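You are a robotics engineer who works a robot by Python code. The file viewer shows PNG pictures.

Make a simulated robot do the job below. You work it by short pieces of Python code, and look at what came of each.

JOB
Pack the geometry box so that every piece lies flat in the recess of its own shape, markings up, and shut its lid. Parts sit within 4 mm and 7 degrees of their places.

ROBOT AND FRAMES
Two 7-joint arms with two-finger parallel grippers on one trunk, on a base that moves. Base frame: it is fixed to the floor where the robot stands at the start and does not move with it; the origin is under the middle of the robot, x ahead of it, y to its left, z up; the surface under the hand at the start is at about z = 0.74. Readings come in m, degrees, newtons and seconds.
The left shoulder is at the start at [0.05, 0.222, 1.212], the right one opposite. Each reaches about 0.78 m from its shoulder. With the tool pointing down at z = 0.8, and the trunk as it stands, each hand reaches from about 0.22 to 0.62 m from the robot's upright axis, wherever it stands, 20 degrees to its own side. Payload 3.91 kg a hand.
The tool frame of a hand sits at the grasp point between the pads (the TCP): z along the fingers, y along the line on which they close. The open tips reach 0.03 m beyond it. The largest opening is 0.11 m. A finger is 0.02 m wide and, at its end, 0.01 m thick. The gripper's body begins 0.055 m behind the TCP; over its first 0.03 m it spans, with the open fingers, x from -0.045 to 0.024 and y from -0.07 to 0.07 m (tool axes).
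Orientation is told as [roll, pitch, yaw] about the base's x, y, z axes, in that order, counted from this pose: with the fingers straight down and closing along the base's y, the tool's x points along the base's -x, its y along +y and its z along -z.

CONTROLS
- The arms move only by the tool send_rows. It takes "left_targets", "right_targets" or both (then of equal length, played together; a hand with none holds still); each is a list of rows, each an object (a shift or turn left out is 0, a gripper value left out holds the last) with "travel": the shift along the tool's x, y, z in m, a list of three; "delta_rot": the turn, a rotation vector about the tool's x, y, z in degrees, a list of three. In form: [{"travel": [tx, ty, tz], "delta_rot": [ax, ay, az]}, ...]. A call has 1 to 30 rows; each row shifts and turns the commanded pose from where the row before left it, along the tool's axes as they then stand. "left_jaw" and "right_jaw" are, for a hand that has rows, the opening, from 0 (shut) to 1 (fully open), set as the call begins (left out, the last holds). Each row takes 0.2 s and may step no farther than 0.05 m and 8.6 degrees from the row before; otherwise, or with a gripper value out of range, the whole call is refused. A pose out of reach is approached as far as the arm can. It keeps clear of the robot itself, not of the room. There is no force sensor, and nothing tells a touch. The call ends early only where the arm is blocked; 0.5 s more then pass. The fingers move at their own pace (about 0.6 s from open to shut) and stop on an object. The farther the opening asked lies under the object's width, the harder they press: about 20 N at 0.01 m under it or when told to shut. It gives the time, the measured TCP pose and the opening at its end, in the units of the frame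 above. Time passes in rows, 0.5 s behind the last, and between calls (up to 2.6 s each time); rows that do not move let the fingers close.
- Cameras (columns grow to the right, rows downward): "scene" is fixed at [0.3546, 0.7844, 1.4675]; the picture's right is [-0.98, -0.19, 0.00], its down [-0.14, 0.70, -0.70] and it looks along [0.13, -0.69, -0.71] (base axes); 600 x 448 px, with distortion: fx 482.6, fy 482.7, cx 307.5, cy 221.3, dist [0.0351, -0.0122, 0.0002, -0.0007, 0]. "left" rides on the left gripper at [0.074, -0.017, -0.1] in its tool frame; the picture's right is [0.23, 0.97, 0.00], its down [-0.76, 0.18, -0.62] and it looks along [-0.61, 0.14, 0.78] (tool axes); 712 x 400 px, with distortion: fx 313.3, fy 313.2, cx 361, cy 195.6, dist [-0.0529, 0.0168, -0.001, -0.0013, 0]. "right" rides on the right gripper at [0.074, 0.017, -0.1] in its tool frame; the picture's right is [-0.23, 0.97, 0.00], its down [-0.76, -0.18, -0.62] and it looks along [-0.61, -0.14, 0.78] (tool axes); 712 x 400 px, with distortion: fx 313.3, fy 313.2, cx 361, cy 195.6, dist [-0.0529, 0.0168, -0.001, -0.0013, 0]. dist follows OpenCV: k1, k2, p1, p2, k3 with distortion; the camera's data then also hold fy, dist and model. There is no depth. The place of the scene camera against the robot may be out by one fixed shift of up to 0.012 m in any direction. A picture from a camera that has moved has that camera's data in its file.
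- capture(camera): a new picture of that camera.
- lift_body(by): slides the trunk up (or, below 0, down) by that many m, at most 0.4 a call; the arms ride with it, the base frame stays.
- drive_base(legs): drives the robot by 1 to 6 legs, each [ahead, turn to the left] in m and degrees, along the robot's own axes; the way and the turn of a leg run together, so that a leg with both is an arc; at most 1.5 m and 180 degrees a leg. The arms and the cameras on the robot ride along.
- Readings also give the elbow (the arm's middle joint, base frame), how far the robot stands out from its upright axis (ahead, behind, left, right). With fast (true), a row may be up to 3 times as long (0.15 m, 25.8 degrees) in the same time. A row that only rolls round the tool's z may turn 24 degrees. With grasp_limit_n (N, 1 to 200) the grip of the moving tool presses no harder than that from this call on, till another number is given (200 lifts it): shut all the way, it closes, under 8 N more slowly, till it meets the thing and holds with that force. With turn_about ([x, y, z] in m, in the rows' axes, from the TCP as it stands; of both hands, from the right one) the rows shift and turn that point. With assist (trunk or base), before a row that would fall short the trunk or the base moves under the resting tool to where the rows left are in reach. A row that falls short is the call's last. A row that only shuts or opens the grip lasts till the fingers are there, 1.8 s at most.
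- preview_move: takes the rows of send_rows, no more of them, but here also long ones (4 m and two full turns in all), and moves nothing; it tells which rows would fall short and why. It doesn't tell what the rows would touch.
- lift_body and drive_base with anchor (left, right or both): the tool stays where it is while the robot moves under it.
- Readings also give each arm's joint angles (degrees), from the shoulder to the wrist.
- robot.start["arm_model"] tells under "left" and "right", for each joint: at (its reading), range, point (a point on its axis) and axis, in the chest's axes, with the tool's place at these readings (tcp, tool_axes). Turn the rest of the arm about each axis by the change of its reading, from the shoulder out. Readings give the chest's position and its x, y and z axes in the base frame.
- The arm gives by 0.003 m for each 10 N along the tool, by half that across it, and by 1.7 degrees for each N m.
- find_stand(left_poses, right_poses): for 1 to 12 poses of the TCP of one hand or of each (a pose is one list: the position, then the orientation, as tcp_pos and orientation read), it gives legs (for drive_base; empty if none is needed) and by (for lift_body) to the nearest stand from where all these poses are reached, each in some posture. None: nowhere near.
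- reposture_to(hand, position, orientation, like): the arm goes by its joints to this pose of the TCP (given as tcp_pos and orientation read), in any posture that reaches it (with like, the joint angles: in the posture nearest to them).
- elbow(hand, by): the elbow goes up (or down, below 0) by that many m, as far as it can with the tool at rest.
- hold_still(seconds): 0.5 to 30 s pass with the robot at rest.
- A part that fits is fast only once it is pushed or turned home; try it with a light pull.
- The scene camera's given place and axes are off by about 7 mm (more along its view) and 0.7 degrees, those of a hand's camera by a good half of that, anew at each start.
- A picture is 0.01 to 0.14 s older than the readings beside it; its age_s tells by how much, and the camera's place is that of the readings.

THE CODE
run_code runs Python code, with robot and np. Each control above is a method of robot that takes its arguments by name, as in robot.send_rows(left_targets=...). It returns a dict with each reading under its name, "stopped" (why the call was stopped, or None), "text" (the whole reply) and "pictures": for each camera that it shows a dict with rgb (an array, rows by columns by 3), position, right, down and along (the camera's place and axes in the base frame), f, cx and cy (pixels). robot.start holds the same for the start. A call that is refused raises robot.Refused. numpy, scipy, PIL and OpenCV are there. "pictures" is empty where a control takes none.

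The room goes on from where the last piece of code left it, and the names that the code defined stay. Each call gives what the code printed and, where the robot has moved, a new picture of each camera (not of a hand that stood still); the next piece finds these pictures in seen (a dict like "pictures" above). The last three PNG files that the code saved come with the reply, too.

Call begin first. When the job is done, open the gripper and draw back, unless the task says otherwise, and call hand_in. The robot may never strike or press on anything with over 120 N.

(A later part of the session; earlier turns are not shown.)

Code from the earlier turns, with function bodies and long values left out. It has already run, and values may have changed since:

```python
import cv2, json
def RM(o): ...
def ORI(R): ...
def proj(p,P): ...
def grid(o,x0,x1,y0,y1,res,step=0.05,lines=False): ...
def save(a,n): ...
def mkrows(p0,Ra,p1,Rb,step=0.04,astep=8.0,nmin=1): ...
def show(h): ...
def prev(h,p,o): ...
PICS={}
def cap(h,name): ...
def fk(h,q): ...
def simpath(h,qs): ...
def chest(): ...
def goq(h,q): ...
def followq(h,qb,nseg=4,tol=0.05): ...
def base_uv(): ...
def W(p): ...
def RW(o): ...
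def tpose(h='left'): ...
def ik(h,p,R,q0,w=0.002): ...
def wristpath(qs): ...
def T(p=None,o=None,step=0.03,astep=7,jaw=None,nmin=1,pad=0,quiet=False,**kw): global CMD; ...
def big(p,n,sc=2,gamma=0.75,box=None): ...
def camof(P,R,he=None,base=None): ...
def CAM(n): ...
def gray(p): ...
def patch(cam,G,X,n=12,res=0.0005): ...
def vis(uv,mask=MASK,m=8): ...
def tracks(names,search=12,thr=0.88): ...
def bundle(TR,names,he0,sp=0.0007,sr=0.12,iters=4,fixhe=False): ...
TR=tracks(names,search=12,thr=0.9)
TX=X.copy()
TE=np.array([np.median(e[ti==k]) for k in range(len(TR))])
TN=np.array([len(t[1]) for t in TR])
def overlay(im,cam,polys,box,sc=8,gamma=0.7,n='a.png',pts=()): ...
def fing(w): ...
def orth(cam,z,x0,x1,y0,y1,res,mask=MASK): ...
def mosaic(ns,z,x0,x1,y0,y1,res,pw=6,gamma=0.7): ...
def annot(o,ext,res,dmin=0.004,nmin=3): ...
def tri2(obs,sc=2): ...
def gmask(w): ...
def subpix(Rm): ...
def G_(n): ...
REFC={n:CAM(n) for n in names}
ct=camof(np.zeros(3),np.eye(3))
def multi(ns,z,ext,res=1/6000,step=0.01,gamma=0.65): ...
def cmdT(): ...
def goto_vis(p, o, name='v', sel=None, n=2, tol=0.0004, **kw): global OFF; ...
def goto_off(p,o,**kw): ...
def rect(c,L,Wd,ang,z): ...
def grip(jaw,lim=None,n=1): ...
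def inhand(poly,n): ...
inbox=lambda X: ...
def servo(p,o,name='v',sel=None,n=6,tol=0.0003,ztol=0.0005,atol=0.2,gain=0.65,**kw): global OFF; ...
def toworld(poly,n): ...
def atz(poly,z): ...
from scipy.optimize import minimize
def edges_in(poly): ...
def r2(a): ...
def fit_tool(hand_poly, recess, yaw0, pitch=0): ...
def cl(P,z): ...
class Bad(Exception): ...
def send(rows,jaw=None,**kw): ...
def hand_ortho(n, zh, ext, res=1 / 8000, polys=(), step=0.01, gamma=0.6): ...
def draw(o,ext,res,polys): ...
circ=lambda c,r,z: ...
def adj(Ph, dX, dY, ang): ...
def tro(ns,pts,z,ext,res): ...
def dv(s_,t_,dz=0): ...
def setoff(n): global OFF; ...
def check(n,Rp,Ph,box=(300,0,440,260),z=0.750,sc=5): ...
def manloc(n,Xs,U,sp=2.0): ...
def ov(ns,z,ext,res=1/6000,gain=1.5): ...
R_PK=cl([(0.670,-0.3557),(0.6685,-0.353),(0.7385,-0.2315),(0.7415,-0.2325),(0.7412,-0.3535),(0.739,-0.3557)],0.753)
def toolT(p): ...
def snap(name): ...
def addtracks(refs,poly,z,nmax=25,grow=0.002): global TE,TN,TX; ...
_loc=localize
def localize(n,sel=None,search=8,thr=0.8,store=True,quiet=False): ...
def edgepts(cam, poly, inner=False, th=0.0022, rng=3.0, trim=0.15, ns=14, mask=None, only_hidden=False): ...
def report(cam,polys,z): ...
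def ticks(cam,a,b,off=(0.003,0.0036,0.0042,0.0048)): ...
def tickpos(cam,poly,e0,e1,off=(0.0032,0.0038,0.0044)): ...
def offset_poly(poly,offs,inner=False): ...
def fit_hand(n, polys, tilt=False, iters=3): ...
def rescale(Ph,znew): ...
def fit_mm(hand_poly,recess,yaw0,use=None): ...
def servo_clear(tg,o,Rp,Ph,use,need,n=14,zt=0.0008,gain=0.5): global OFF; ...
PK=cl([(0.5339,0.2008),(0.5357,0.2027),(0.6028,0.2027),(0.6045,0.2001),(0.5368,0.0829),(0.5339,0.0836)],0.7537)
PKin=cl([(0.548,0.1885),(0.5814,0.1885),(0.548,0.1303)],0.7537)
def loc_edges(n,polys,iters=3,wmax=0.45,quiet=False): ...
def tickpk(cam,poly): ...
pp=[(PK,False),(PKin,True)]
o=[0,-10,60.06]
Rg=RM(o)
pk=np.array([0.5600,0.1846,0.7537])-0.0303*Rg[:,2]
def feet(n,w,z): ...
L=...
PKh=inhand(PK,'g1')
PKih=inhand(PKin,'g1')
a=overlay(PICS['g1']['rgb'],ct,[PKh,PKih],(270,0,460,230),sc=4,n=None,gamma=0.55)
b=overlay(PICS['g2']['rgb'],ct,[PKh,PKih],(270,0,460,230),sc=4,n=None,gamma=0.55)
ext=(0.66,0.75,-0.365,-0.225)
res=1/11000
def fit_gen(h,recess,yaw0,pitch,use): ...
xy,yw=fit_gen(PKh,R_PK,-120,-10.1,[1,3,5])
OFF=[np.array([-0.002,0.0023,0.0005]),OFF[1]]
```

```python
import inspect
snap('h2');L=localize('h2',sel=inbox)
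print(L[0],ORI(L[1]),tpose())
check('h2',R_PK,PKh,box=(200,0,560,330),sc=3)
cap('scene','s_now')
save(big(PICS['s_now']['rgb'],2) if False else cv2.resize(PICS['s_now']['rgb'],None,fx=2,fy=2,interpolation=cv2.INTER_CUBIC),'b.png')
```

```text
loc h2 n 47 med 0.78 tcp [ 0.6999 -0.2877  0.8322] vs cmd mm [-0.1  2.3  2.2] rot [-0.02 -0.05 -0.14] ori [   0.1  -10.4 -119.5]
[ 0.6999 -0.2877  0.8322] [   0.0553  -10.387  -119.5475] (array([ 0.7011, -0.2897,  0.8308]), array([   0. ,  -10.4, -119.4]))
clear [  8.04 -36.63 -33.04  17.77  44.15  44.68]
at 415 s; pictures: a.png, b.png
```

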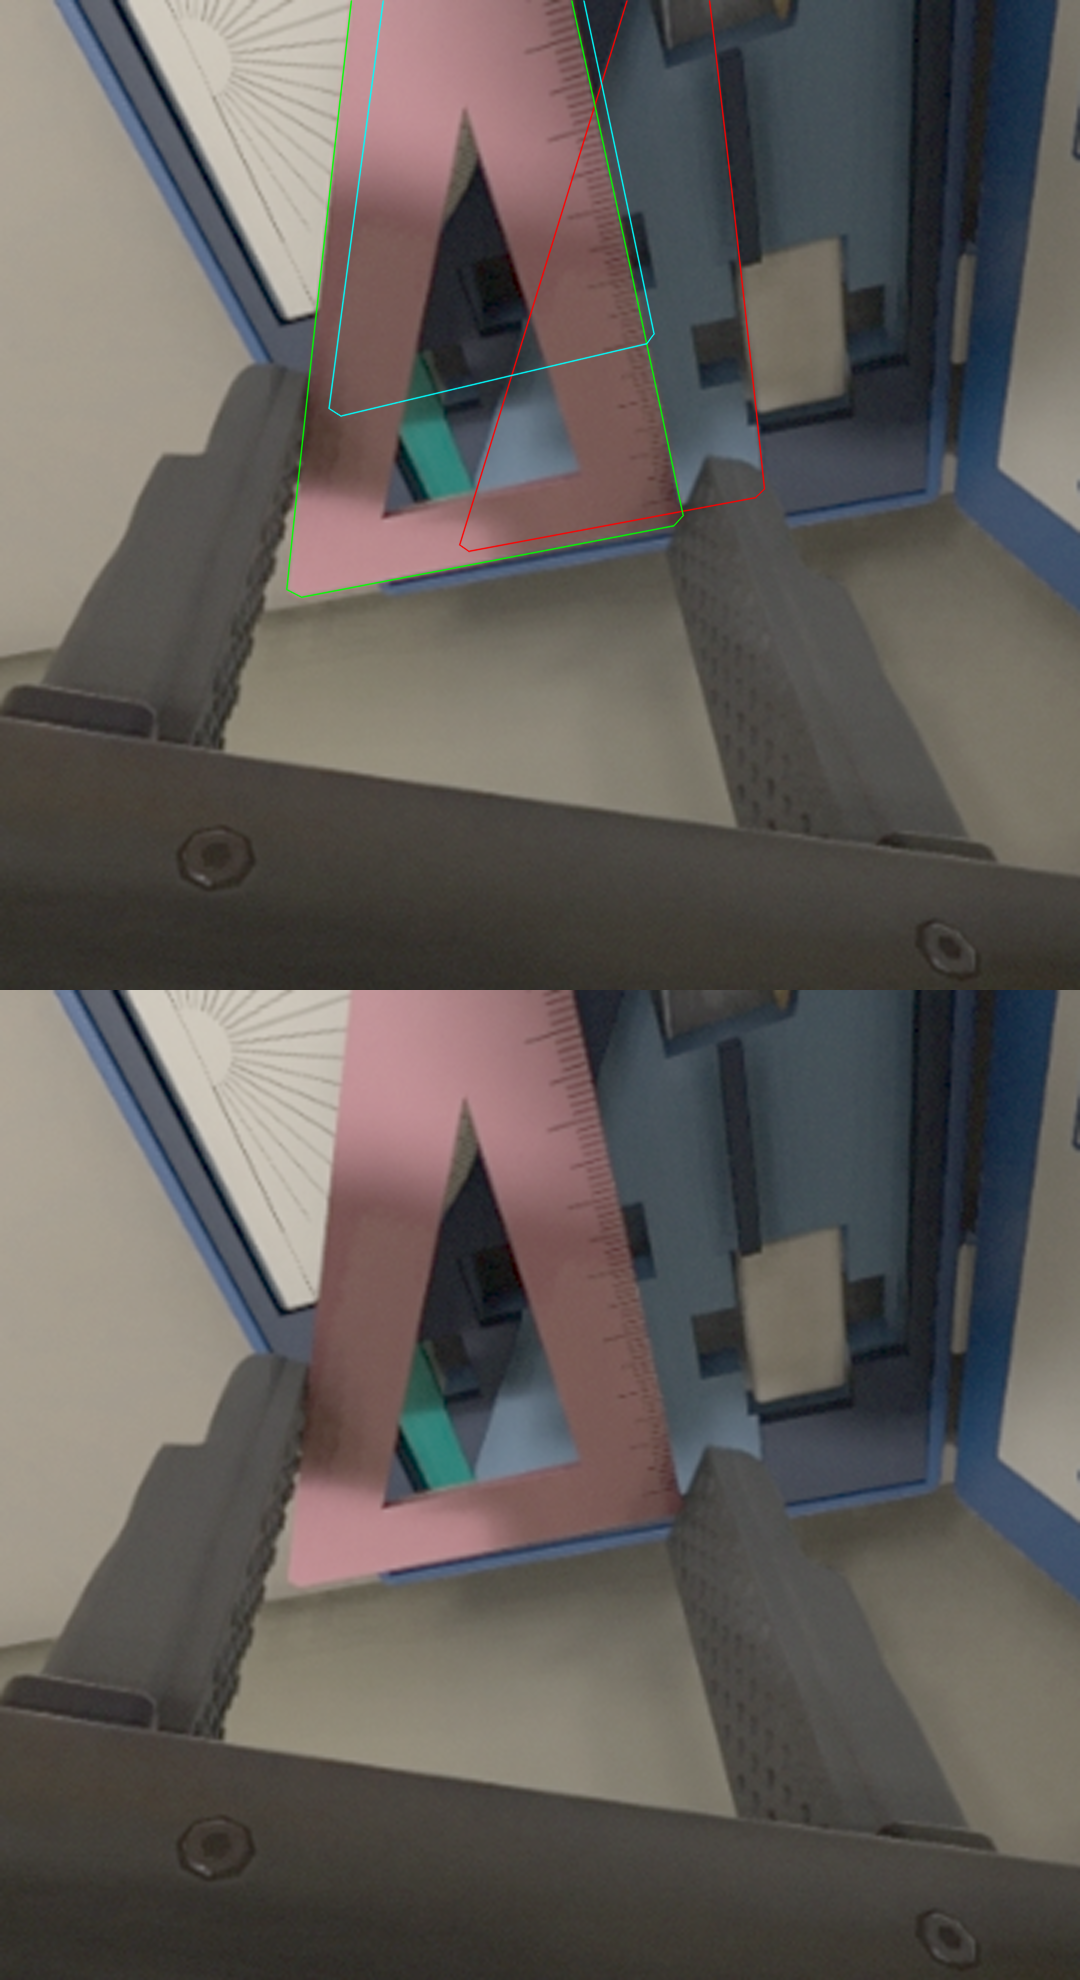

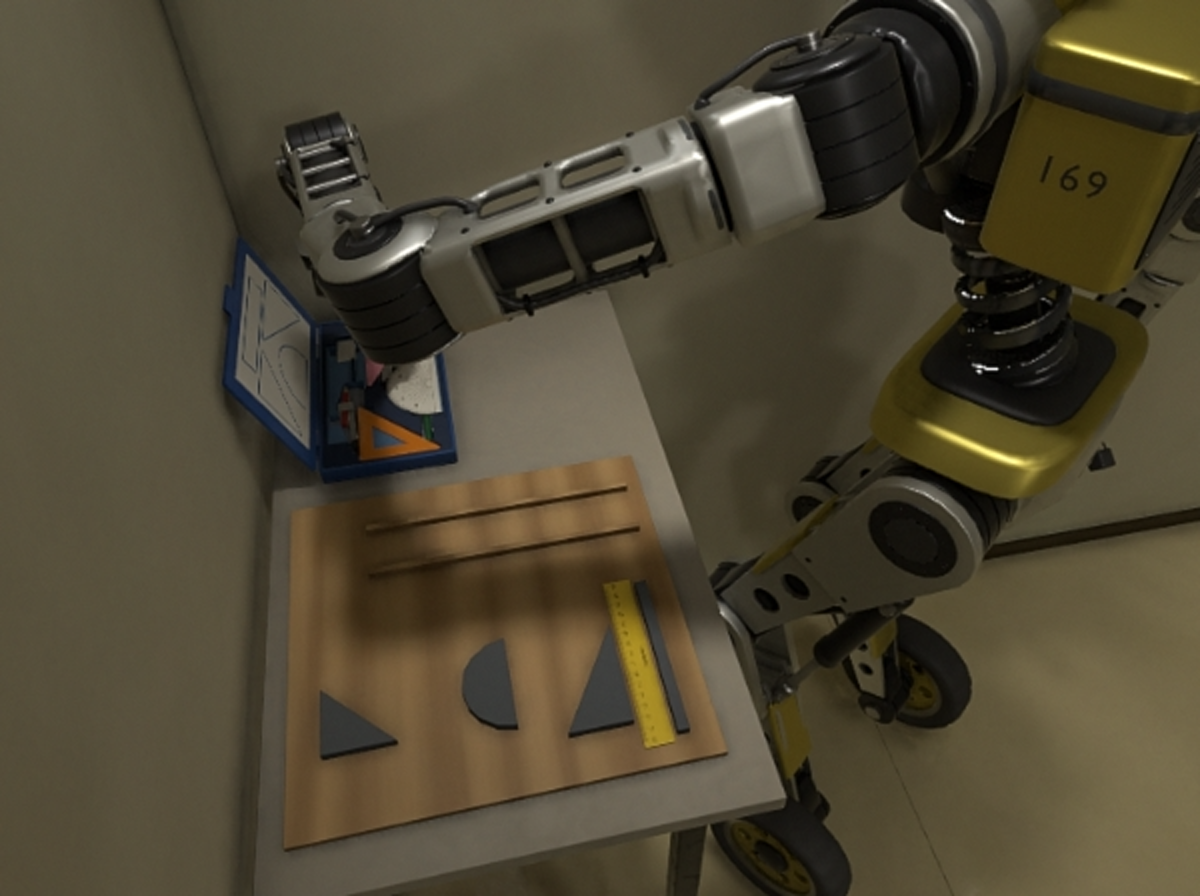

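```python
setoff('h2');print(OFF[0])
o=[0,-10.1,yw]
goto_off([0.708,-0.31,0.825],o,step=0.008,pad=1)
goto_off([xy[0],xy[1],0.818],o,step=0.006,pad=2)
snap('h3');L=localize('h3',sel=inbox)
check('h3',R_PK,PKh,box=(200,0,560,330),sc=3)
save(PICS['h3']['rgb'],'b.png')
```

```text
[-0.0021  0.0046  0.0027]
T [ 0.7089 -0.3143  0.8238] [  -0.2  -10.4 -119.8] err [-1.2  0.2  1.5] [-0.18  0.2  -0.27] w 0.0611 j [64, 42, -75, 71, 80, -73, -41]
T [ 0.7162 -0.3359  0.8161] [  -0.1  -10.4 -119.9] err [-2.7  0.6  0.8] [-0.23  0.12 -0.35] w 0.0611 j [65, 36, -75, 62, 80, -73, -45]
loc h3 n 20 med 0.50 tcp [ 0.7165 -0.3349  0.8163] vs cmd mm [-0.4 -2.9 -1.7] rot [ 0.    0.01 -0.01] ori [  -0.1  -10.4 -119.9]
clear [-0.42  1.78  6.41  1.33 -0.8  -2.13]
at 418 s; pictures: scene, left, a.png, b.png
```

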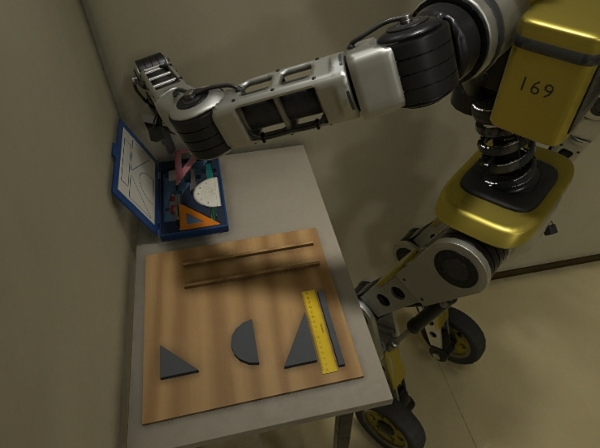

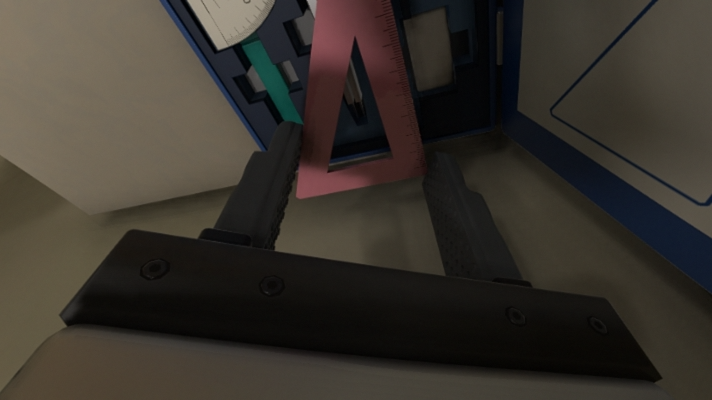

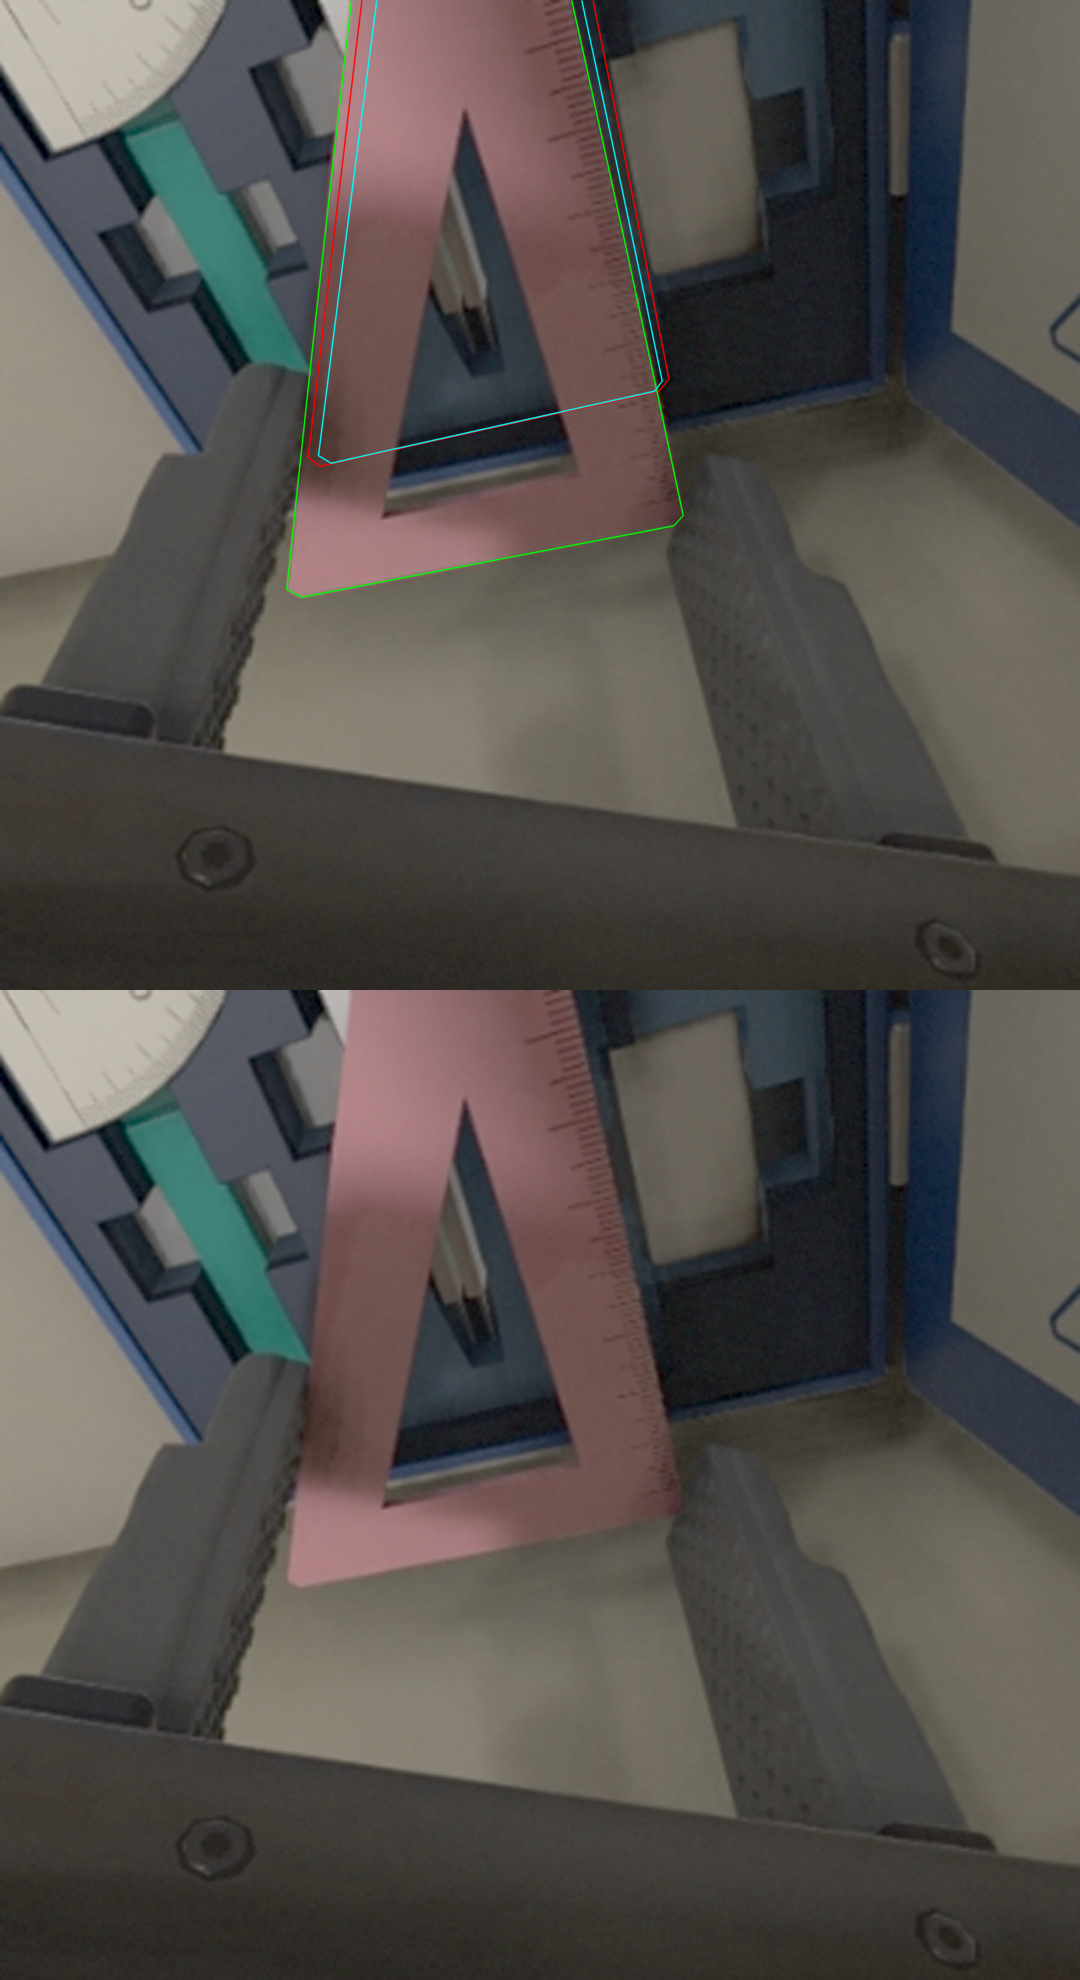

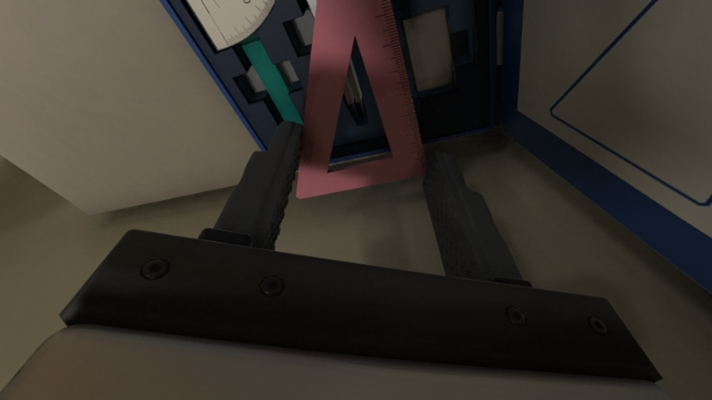

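```python
for k,p in PICS.items():
    if 'ref' in p:
        print(k,np.round(p['ref'][0],3),np.round(ORI(p['ref'][1]),0),round(p.get('w',-1),3))
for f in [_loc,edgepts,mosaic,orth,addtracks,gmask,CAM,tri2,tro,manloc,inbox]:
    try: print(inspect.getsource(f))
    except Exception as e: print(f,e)
```

```text
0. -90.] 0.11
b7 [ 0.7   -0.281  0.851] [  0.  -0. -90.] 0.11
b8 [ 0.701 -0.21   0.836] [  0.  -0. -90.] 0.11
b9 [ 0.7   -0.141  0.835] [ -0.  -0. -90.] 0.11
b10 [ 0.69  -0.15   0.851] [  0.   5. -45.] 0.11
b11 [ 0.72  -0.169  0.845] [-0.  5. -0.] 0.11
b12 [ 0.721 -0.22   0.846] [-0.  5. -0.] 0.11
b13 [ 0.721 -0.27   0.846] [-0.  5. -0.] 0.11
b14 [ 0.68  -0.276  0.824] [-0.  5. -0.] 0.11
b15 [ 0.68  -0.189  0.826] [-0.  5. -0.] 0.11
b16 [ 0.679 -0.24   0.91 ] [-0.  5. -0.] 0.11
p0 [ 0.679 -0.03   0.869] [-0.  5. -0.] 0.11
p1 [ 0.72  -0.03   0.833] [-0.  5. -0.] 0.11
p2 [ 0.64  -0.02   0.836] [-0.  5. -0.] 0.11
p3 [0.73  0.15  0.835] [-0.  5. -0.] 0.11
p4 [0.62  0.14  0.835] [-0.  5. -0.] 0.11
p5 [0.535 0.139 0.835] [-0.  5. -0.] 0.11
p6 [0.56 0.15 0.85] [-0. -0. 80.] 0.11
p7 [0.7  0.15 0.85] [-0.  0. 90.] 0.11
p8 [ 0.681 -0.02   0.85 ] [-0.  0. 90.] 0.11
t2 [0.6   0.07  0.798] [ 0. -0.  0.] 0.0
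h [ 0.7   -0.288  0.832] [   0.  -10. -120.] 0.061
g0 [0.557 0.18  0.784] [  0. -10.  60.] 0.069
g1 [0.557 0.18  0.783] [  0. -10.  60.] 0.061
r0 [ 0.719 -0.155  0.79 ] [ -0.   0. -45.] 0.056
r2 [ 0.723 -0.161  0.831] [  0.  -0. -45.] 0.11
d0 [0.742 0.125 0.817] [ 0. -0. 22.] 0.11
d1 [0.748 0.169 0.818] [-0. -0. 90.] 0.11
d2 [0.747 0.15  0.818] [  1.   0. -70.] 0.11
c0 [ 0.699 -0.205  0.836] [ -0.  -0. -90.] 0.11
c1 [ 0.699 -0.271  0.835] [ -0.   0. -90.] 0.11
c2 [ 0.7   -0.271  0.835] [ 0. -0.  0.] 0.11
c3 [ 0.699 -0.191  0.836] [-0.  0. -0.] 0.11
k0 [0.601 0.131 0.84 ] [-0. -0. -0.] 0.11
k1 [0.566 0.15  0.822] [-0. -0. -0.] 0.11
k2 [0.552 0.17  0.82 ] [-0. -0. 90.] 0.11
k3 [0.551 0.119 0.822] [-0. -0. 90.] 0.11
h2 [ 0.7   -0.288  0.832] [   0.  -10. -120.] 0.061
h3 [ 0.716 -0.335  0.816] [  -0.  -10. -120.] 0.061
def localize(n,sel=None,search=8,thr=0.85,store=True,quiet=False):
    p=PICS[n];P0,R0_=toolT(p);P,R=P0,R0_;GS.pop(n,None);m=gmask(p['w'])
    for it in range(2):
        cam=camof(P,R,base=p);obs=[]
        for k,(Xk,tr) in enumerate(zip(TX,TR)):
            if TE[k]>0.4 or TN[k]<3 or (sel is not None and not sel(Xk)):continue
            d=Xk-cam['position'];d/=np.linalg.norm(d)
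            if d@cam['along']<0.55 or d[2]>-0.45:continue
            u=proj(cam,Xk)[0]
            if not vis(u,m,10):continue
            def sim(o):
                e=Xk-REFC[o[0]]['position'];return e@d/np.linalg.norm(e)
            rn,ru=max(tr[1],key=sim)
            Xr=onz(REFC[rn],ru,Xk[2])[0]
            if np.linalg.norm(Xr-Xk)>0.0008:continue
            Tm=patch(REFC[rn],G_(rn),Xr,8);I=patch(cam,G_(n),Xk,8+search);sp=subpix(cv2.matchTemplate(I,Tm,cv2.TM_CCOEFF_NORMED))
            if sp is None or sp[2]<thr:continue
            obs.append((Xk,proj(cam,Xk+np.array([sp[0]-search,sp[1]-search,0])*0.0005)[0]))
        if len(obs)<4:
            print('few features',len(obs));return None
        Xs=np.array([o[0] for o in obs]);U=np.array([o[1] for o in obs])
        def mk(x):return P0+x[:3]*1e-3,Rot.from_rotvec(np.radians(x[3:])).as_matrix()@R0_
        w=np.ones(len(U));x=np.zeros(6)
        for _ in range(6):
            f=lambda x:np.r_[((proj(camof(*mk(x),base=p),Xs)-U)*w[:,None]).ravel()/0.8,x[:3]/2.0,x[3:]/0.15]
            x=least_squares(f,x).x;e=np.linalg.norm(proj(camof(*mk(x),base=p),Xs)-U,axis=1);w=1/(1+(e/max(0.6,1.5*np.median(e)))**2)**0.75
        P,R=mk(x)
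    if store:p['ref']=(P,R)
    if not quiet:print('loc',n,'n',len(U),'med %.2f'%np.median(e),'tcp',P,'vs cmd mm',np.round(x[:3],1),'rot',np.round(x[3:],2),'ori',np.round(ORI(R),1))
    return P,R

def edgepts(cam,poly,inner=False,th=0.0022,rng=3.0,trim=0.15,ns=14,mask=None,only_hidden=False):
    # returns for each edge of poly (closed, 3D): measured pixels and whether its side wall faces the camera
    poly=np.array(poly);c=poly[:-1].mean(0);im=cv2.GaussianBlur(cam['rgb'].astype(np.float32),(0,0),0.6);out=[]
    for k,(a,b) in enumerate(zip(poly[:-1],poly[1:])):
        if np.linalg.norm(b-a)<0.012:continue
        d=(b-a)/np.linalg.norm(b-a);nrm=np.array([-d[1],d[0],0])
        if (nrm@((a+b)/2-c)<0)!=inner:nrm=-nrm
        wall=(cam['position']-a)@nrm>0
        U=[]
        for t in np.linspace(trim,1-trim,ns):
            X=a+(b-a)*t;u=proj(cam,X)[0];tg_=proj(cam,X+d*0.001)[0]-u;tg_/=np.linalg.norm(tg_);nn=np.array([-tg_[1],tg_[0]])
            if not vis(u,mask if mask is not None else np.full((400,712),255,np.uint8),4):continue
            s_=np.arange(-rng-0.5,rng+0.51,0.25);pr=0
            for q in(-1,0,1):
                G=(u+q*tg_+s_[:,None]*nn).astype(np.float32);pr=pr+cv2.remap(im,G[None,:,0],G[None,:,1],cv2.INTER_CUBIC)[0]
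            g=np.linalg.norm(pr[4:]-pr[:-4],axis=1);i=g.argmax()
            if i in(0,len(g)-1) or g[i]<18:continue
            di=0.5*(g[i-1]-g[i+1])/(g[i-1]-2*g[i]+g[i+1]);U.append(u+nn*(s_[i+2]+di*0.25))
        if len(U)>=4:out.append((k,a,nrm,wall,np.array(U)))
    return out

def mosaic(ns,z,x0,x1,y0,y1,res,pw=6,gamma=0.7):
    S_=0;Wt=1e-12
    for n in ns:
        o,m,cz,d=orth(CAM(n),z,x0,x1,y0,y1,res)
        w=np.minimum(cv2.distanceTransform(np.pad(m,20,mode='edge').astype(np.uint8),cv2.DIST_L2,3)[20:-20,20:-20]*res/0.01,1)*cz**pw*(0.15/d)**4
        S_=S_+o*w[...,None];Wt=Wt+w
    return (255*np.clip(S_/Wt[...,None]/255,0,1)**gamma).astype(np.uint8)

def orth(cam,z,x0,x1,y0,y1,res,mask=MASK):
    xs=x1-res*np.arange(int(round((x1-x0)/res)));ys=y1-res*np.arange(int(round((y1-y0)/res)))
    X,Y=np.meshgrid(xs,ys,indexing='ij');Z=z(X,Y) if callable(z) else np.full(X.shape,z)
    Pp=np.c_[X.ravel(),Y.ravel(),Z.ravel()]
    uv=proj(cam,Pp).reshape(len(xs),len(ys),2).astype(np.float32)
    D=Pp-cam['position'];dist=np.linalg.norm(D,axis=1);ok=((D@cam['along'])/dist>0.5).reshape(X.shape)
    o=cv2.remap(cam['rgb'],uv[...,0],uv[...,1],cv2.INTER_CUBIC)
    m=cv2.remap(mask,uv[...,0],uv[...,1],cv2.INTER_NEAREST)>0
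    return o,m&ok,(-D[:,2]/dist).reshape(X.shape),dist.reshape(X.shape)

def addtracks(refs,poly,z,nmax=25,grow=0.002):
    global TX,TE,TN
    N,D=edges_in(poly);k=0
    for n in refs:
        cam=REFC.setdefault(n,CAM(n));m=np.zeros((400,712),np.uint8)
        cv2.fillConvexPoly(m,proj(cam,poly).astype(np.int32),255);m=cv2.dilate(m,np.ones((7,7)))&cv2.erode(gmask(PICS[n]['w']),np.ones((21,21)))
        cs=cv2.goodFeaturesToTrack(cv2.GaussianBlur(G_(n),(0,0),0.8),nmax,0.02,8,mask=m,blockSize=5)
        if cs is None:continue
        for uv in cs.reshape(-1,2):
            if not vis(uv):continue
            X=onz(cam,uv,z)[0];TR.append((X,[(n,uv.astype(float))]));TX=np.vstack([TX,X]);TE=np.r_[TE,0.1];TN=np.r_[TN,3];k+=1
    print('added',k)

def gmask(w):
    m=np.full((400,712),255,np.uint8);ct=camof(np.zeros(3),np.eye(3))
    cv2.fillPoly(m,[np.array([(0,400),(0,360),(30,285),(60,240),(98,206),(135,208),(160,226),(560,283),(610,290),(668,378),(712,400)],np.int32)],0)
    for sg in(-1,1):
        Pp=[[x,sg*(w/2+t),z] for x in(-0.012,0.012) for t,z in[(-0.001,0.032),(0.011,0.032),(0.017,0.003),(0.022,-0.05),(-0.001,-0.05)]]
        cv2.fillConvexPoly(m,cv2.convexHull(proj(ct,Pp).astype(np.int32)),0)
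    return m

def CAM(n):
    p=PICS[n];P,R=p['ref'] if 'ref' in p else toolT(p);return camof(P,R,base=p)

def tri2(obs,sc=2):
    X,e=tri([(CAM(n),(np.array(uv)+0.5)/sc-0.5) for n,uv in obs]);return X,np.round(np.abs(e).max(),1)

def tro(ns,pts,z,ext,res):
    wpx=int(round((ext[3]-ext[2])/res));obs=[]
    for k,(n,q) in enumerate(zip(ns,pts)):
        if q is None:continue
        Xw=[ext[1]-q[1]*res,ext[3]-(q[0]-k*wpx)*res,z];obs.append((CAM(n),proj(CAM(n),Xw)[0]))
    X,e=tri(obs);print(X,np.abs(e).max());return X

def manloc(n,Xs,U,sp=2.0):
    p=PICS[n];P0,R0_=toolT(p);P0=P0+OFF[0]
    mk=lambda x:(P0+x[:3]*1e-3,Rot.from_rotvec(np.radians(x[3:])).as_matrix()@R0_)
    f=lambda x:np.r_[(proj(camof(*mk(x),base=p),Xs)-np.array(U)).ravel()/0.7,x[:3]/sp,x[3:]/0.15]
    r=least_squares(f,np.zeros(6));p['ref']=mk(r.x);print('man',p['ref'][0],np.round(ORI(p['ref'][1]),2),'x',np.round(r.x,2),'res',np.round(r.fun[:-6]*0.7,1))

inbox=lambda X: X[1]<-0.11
at 418 s; pictures: none, as the robot has not moved
```

```python
ext=(0.64,0.79,-0.375,-0.275);res=1/6000
def orthN(n,z,ext,res,gamma=0.55):
    o,m,_,_=orth(CAM(n),z,*ext,res,mask=np.full((400,712),255,np.uint8));o=(255*(o/255.)**gamma).astype(np.uint8);return o
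outs=[]
for n in ['c1','c2','h3']:
    o=grid(orthN(n,0.753,ext,res),*ext,res,0.01);outs.append(o)
save(np.hstack(outs),'a.png')
```

```text
at 418 s; pictures: a.png
```

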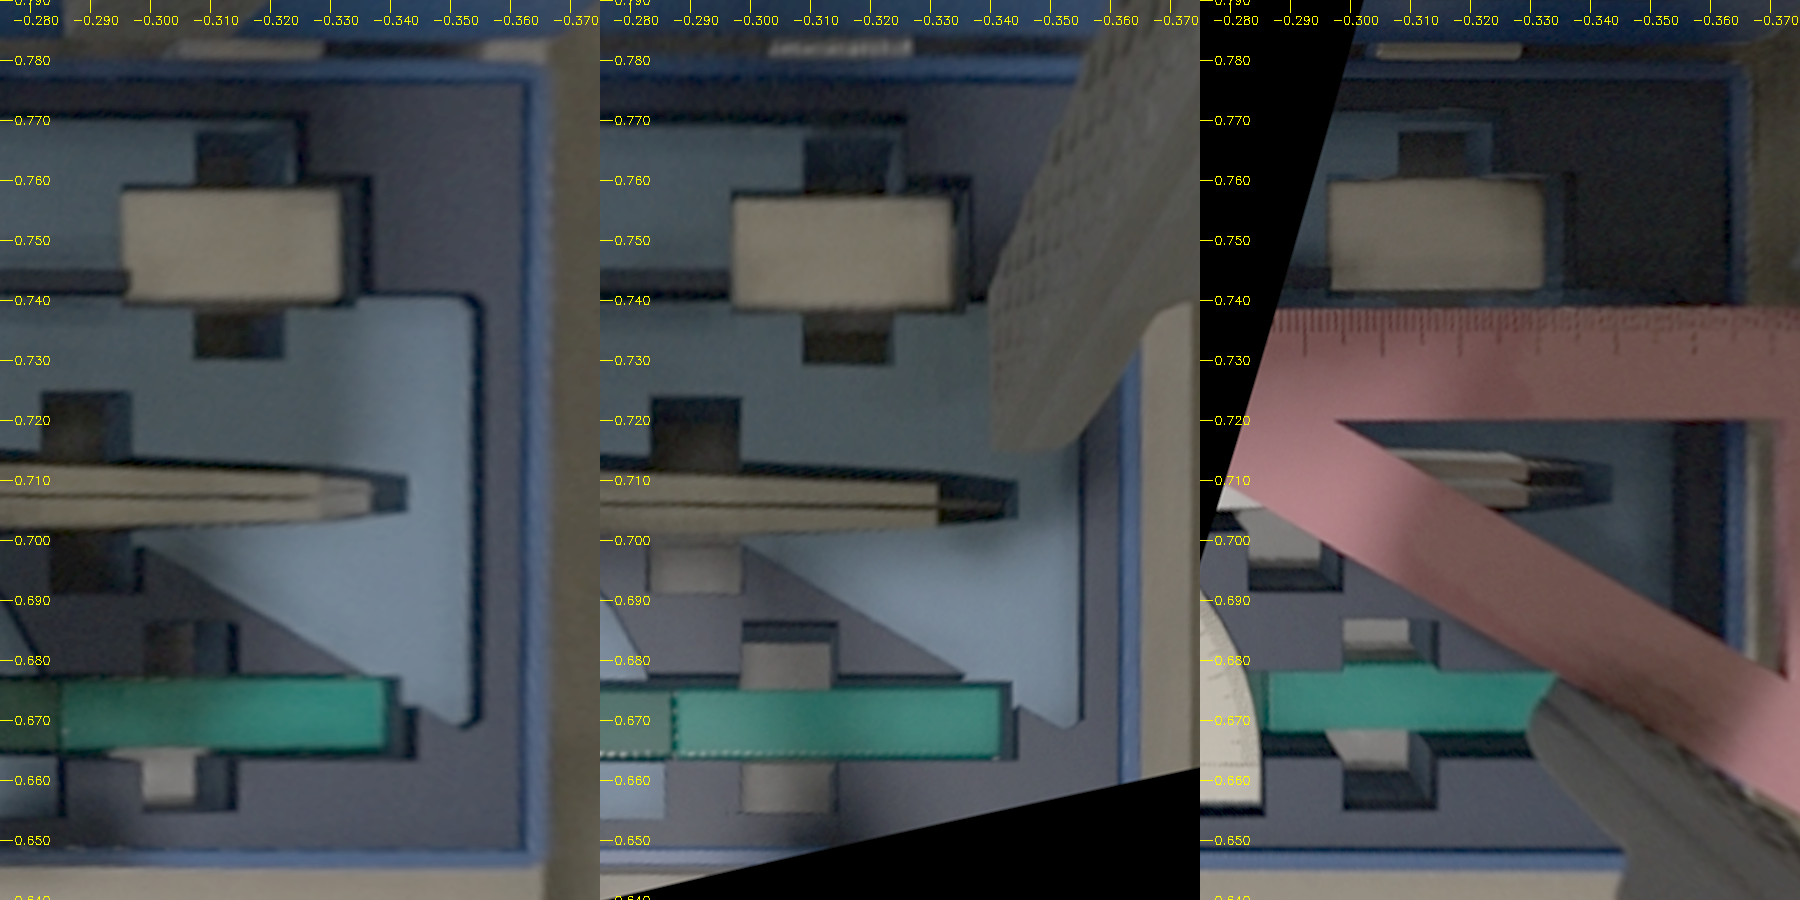

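```python
setoff('h3');print(OFF[0])
goto_off([xy[0],xy[1],0.800],o:=[0,-10.1,yw],step=0.005,pad=2)
snap('h4');L=localize('h4',sel=inbox)
ext=(0.64,0.79,-0.375,-0.275);res=1/6000
outs=[grid(orthN(n,0.753,ext,res),*ext,res,0.01) for n in ['c1','h3','h4']]
save(np.hstack(outs),'a.png')
save(cv2.resize((255*(PICS['h4']['rgb'][:230,120:600]/255.)**0.55).astype(np.uint8),None,fx=4,fy=4,interpolation=cv2.INTER_CUBIC),'b.png')
```

```text
[-0.0025  0.0017  0.001 ]
T [ 0.7174 -0.3327  0.8002] [   0.2   -9.8 -119.8] err [-2.   0.9  1.2] [-0.07 -0.19 -0.21] w 0.0611 j [63, 36, -75, 61, 79, -71, -45]
loc h4 n 19 med 0.94 tcp [ 0.7171 -0.3314  0.8007] vs cmd mm [0.3 0.6 0.7] rot [-0.05 -0.01 -0.07] ori [   0.2   -9.8 -119.9]
at 419 s; pictures: scene, left, a.png, b.png
```

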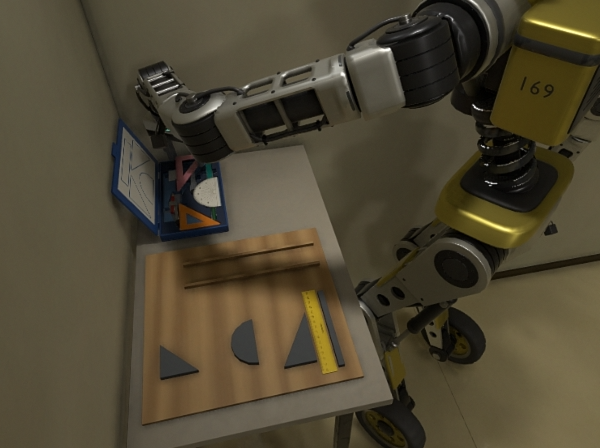

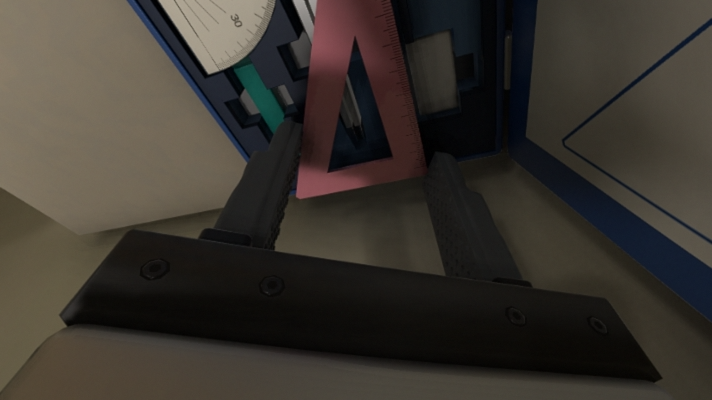

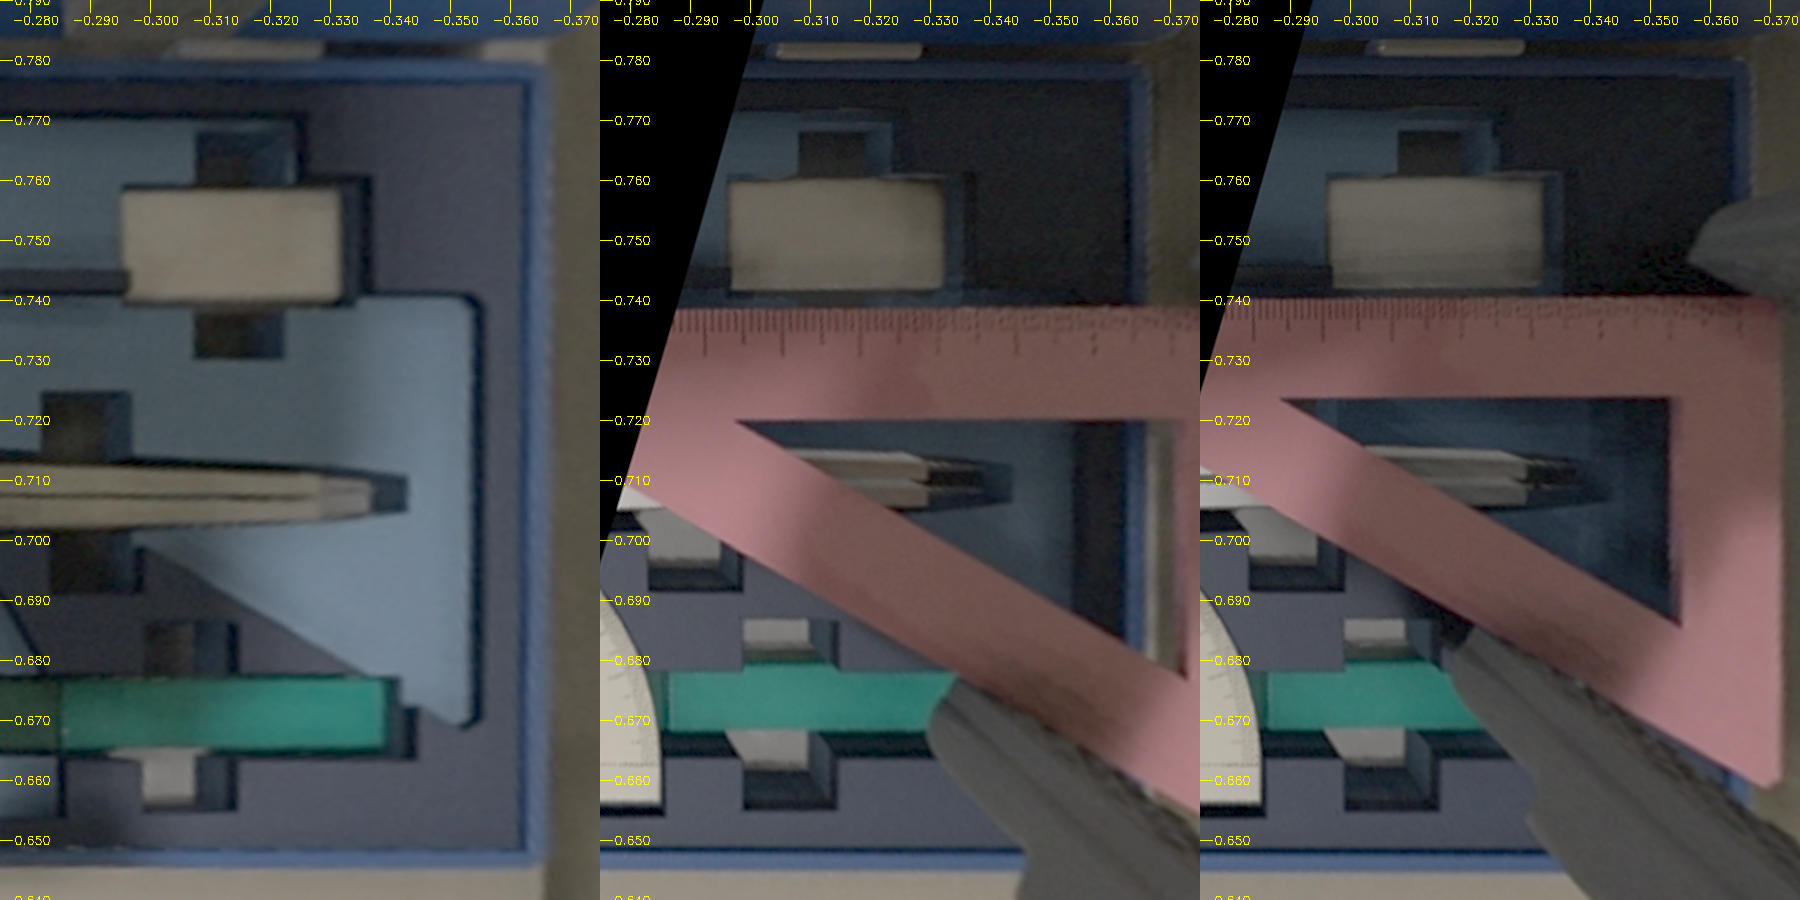

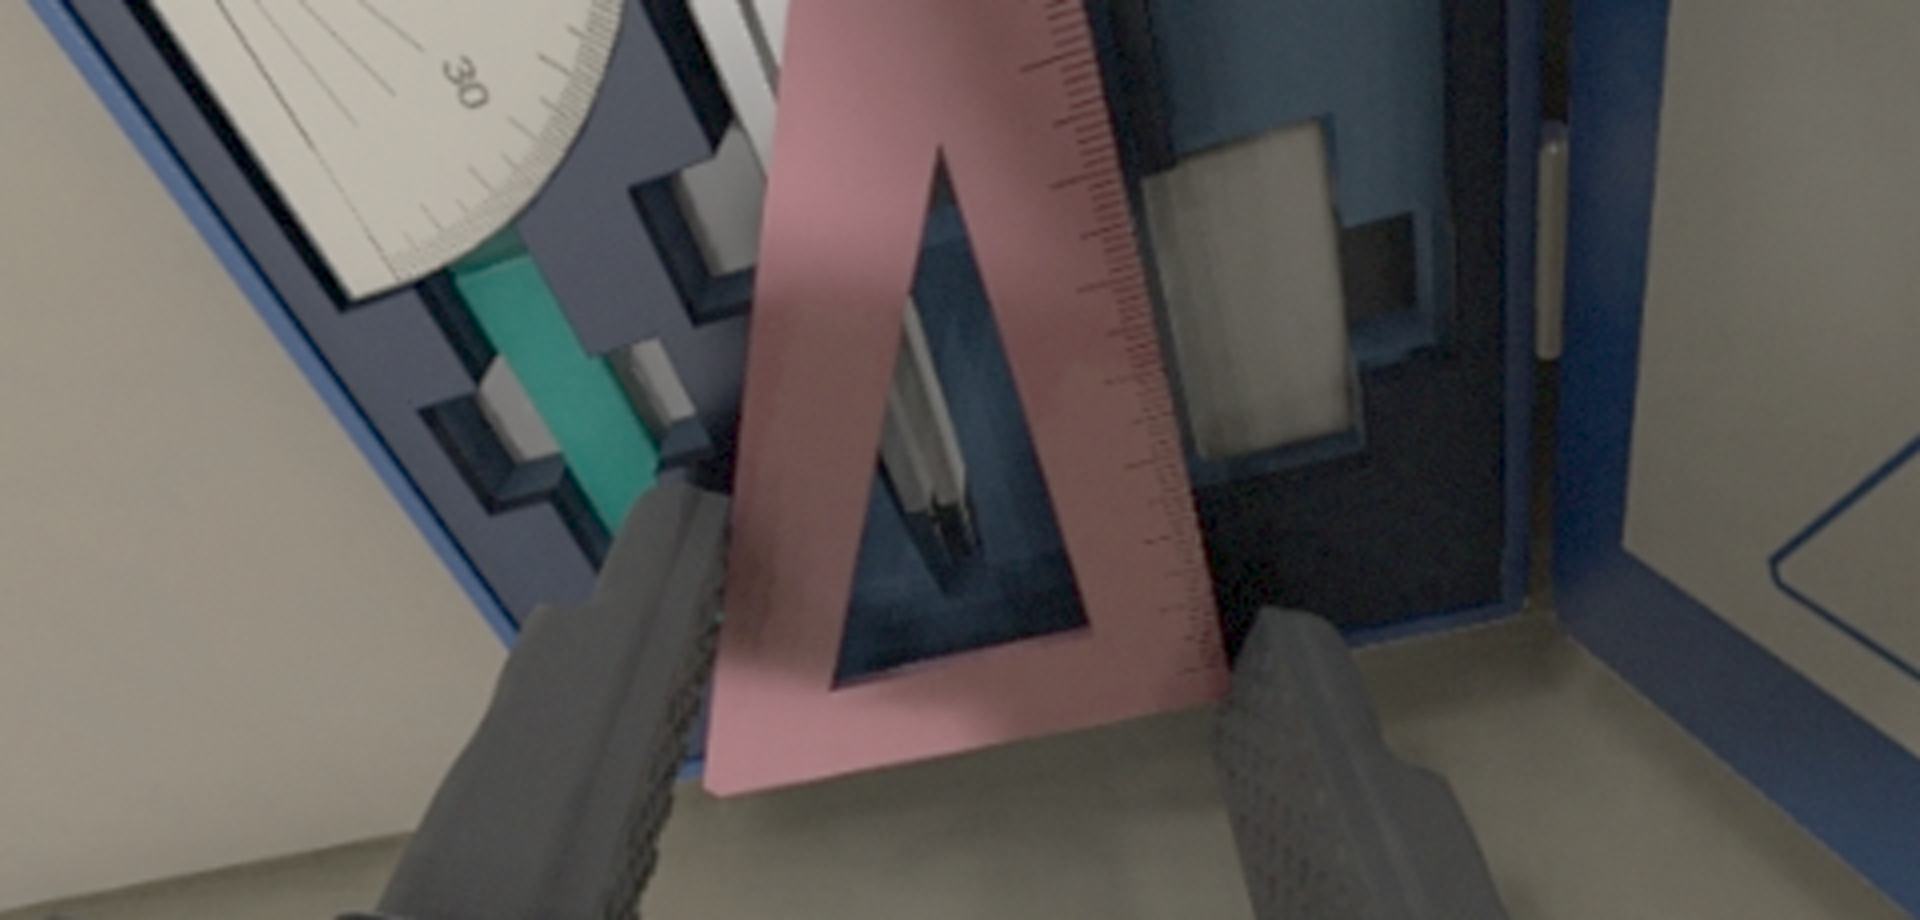

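```python
setoff('h4')
# extra tracks on insert-top corners, referenced to h4
REFC['h4']=CAM('h4')
for X in [(0.6549,-0.2988),(0.6549,-0.3145),(0.6865,-0.299),(0.6912,-0.2832),(0.6912,-0.299),(0.6538,-0.2857),(0.6637,-0.2988),(0.6785,-0.299),(0.7765,-0.3622),(0.7608,-0.3365),(0.7715,-0.3255)]:
    X=np.array([*X,0.753]);uv=proj(REFC['h4'],X)[0]
    TR.append((X,[('h4',uv)]));TX=np.vstack([TX,X]);TE=np.r_[TE,0.1];TN=np.r_[TN,3]
o=[0,-10.1,yw]
goto_off([xy[0]-0.0001,xy[1]+0.0001,0.7925],o,step=0.004,pad=2)
snap('r0');L=localize('r0',sel=inbox);setoff('r0')
ok=servo_clear([xy[0]-0.0001,xy[1]+0.0001,0.7893],o,R_PK,PKh,[1,3,5],0.55,n=10,zt=0.0006,gain=0.35);print(ok)
L=localize('r0',sel=inbox)
outs=[grid(orthN(n,0.753,ext,res),*ext,res,0.01) for n in ['c1','h4','r0']]
save(np.hstack(outs),'b.png')
check('r0',R_PK,PKh,box=(240,0,480,220),sc=4)
print(toworld(PKh,'r0'))
```

```text
T [ 0.7166 -0.3323  0.7907] [  -0.2  -10.1 -119.8] err [-2.4  1.8 -0.1] [-0.02 -0.03 -0.2 ] w 0.0611 j [62, 35, -75, 59, 79, -70, -46]
loc r0 n 20 med 0.47 tcp [ 0.7174 -0.3307  0.7921] vs cmd mm [ 0.6  1.2 -0.4] rot [0.01 0.02 0.01] ori [  -0.2  -10.1 -119.8]
   miss mm [ 0.04 -0.14 -0.17] deg [ 0.09 -0.25  0.06] clear [0.71 0.69 0.82] w 0.0611
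True
loc r0 n 22 med 0.43 tcp [ 0.7168 -0.332   0.7891] vs cmd mm [ 0.  -0.1 -0.2] rot [0.01 0.02 0.01] ori [   0.2   -9.9 -119.9]
clear [1.58 0.71 3.36 0.69 0.89 0.82]
[[ 0.7405 -0.3528  0.7595]
 [ 0.7387 -0.3547  0.7595]
 [ 0.6716 -0.3549  0.7593]
 [ 0.6699 -0.3523  0.7593]
 [ 0.7373 -0.2349  0.7597]
 [ 0.7402 -0.2356  0.7597]
 [ 0.7405 -0.3528  0.7595]]
at 421 s; pictures: scene, left, b.png, a.png
```

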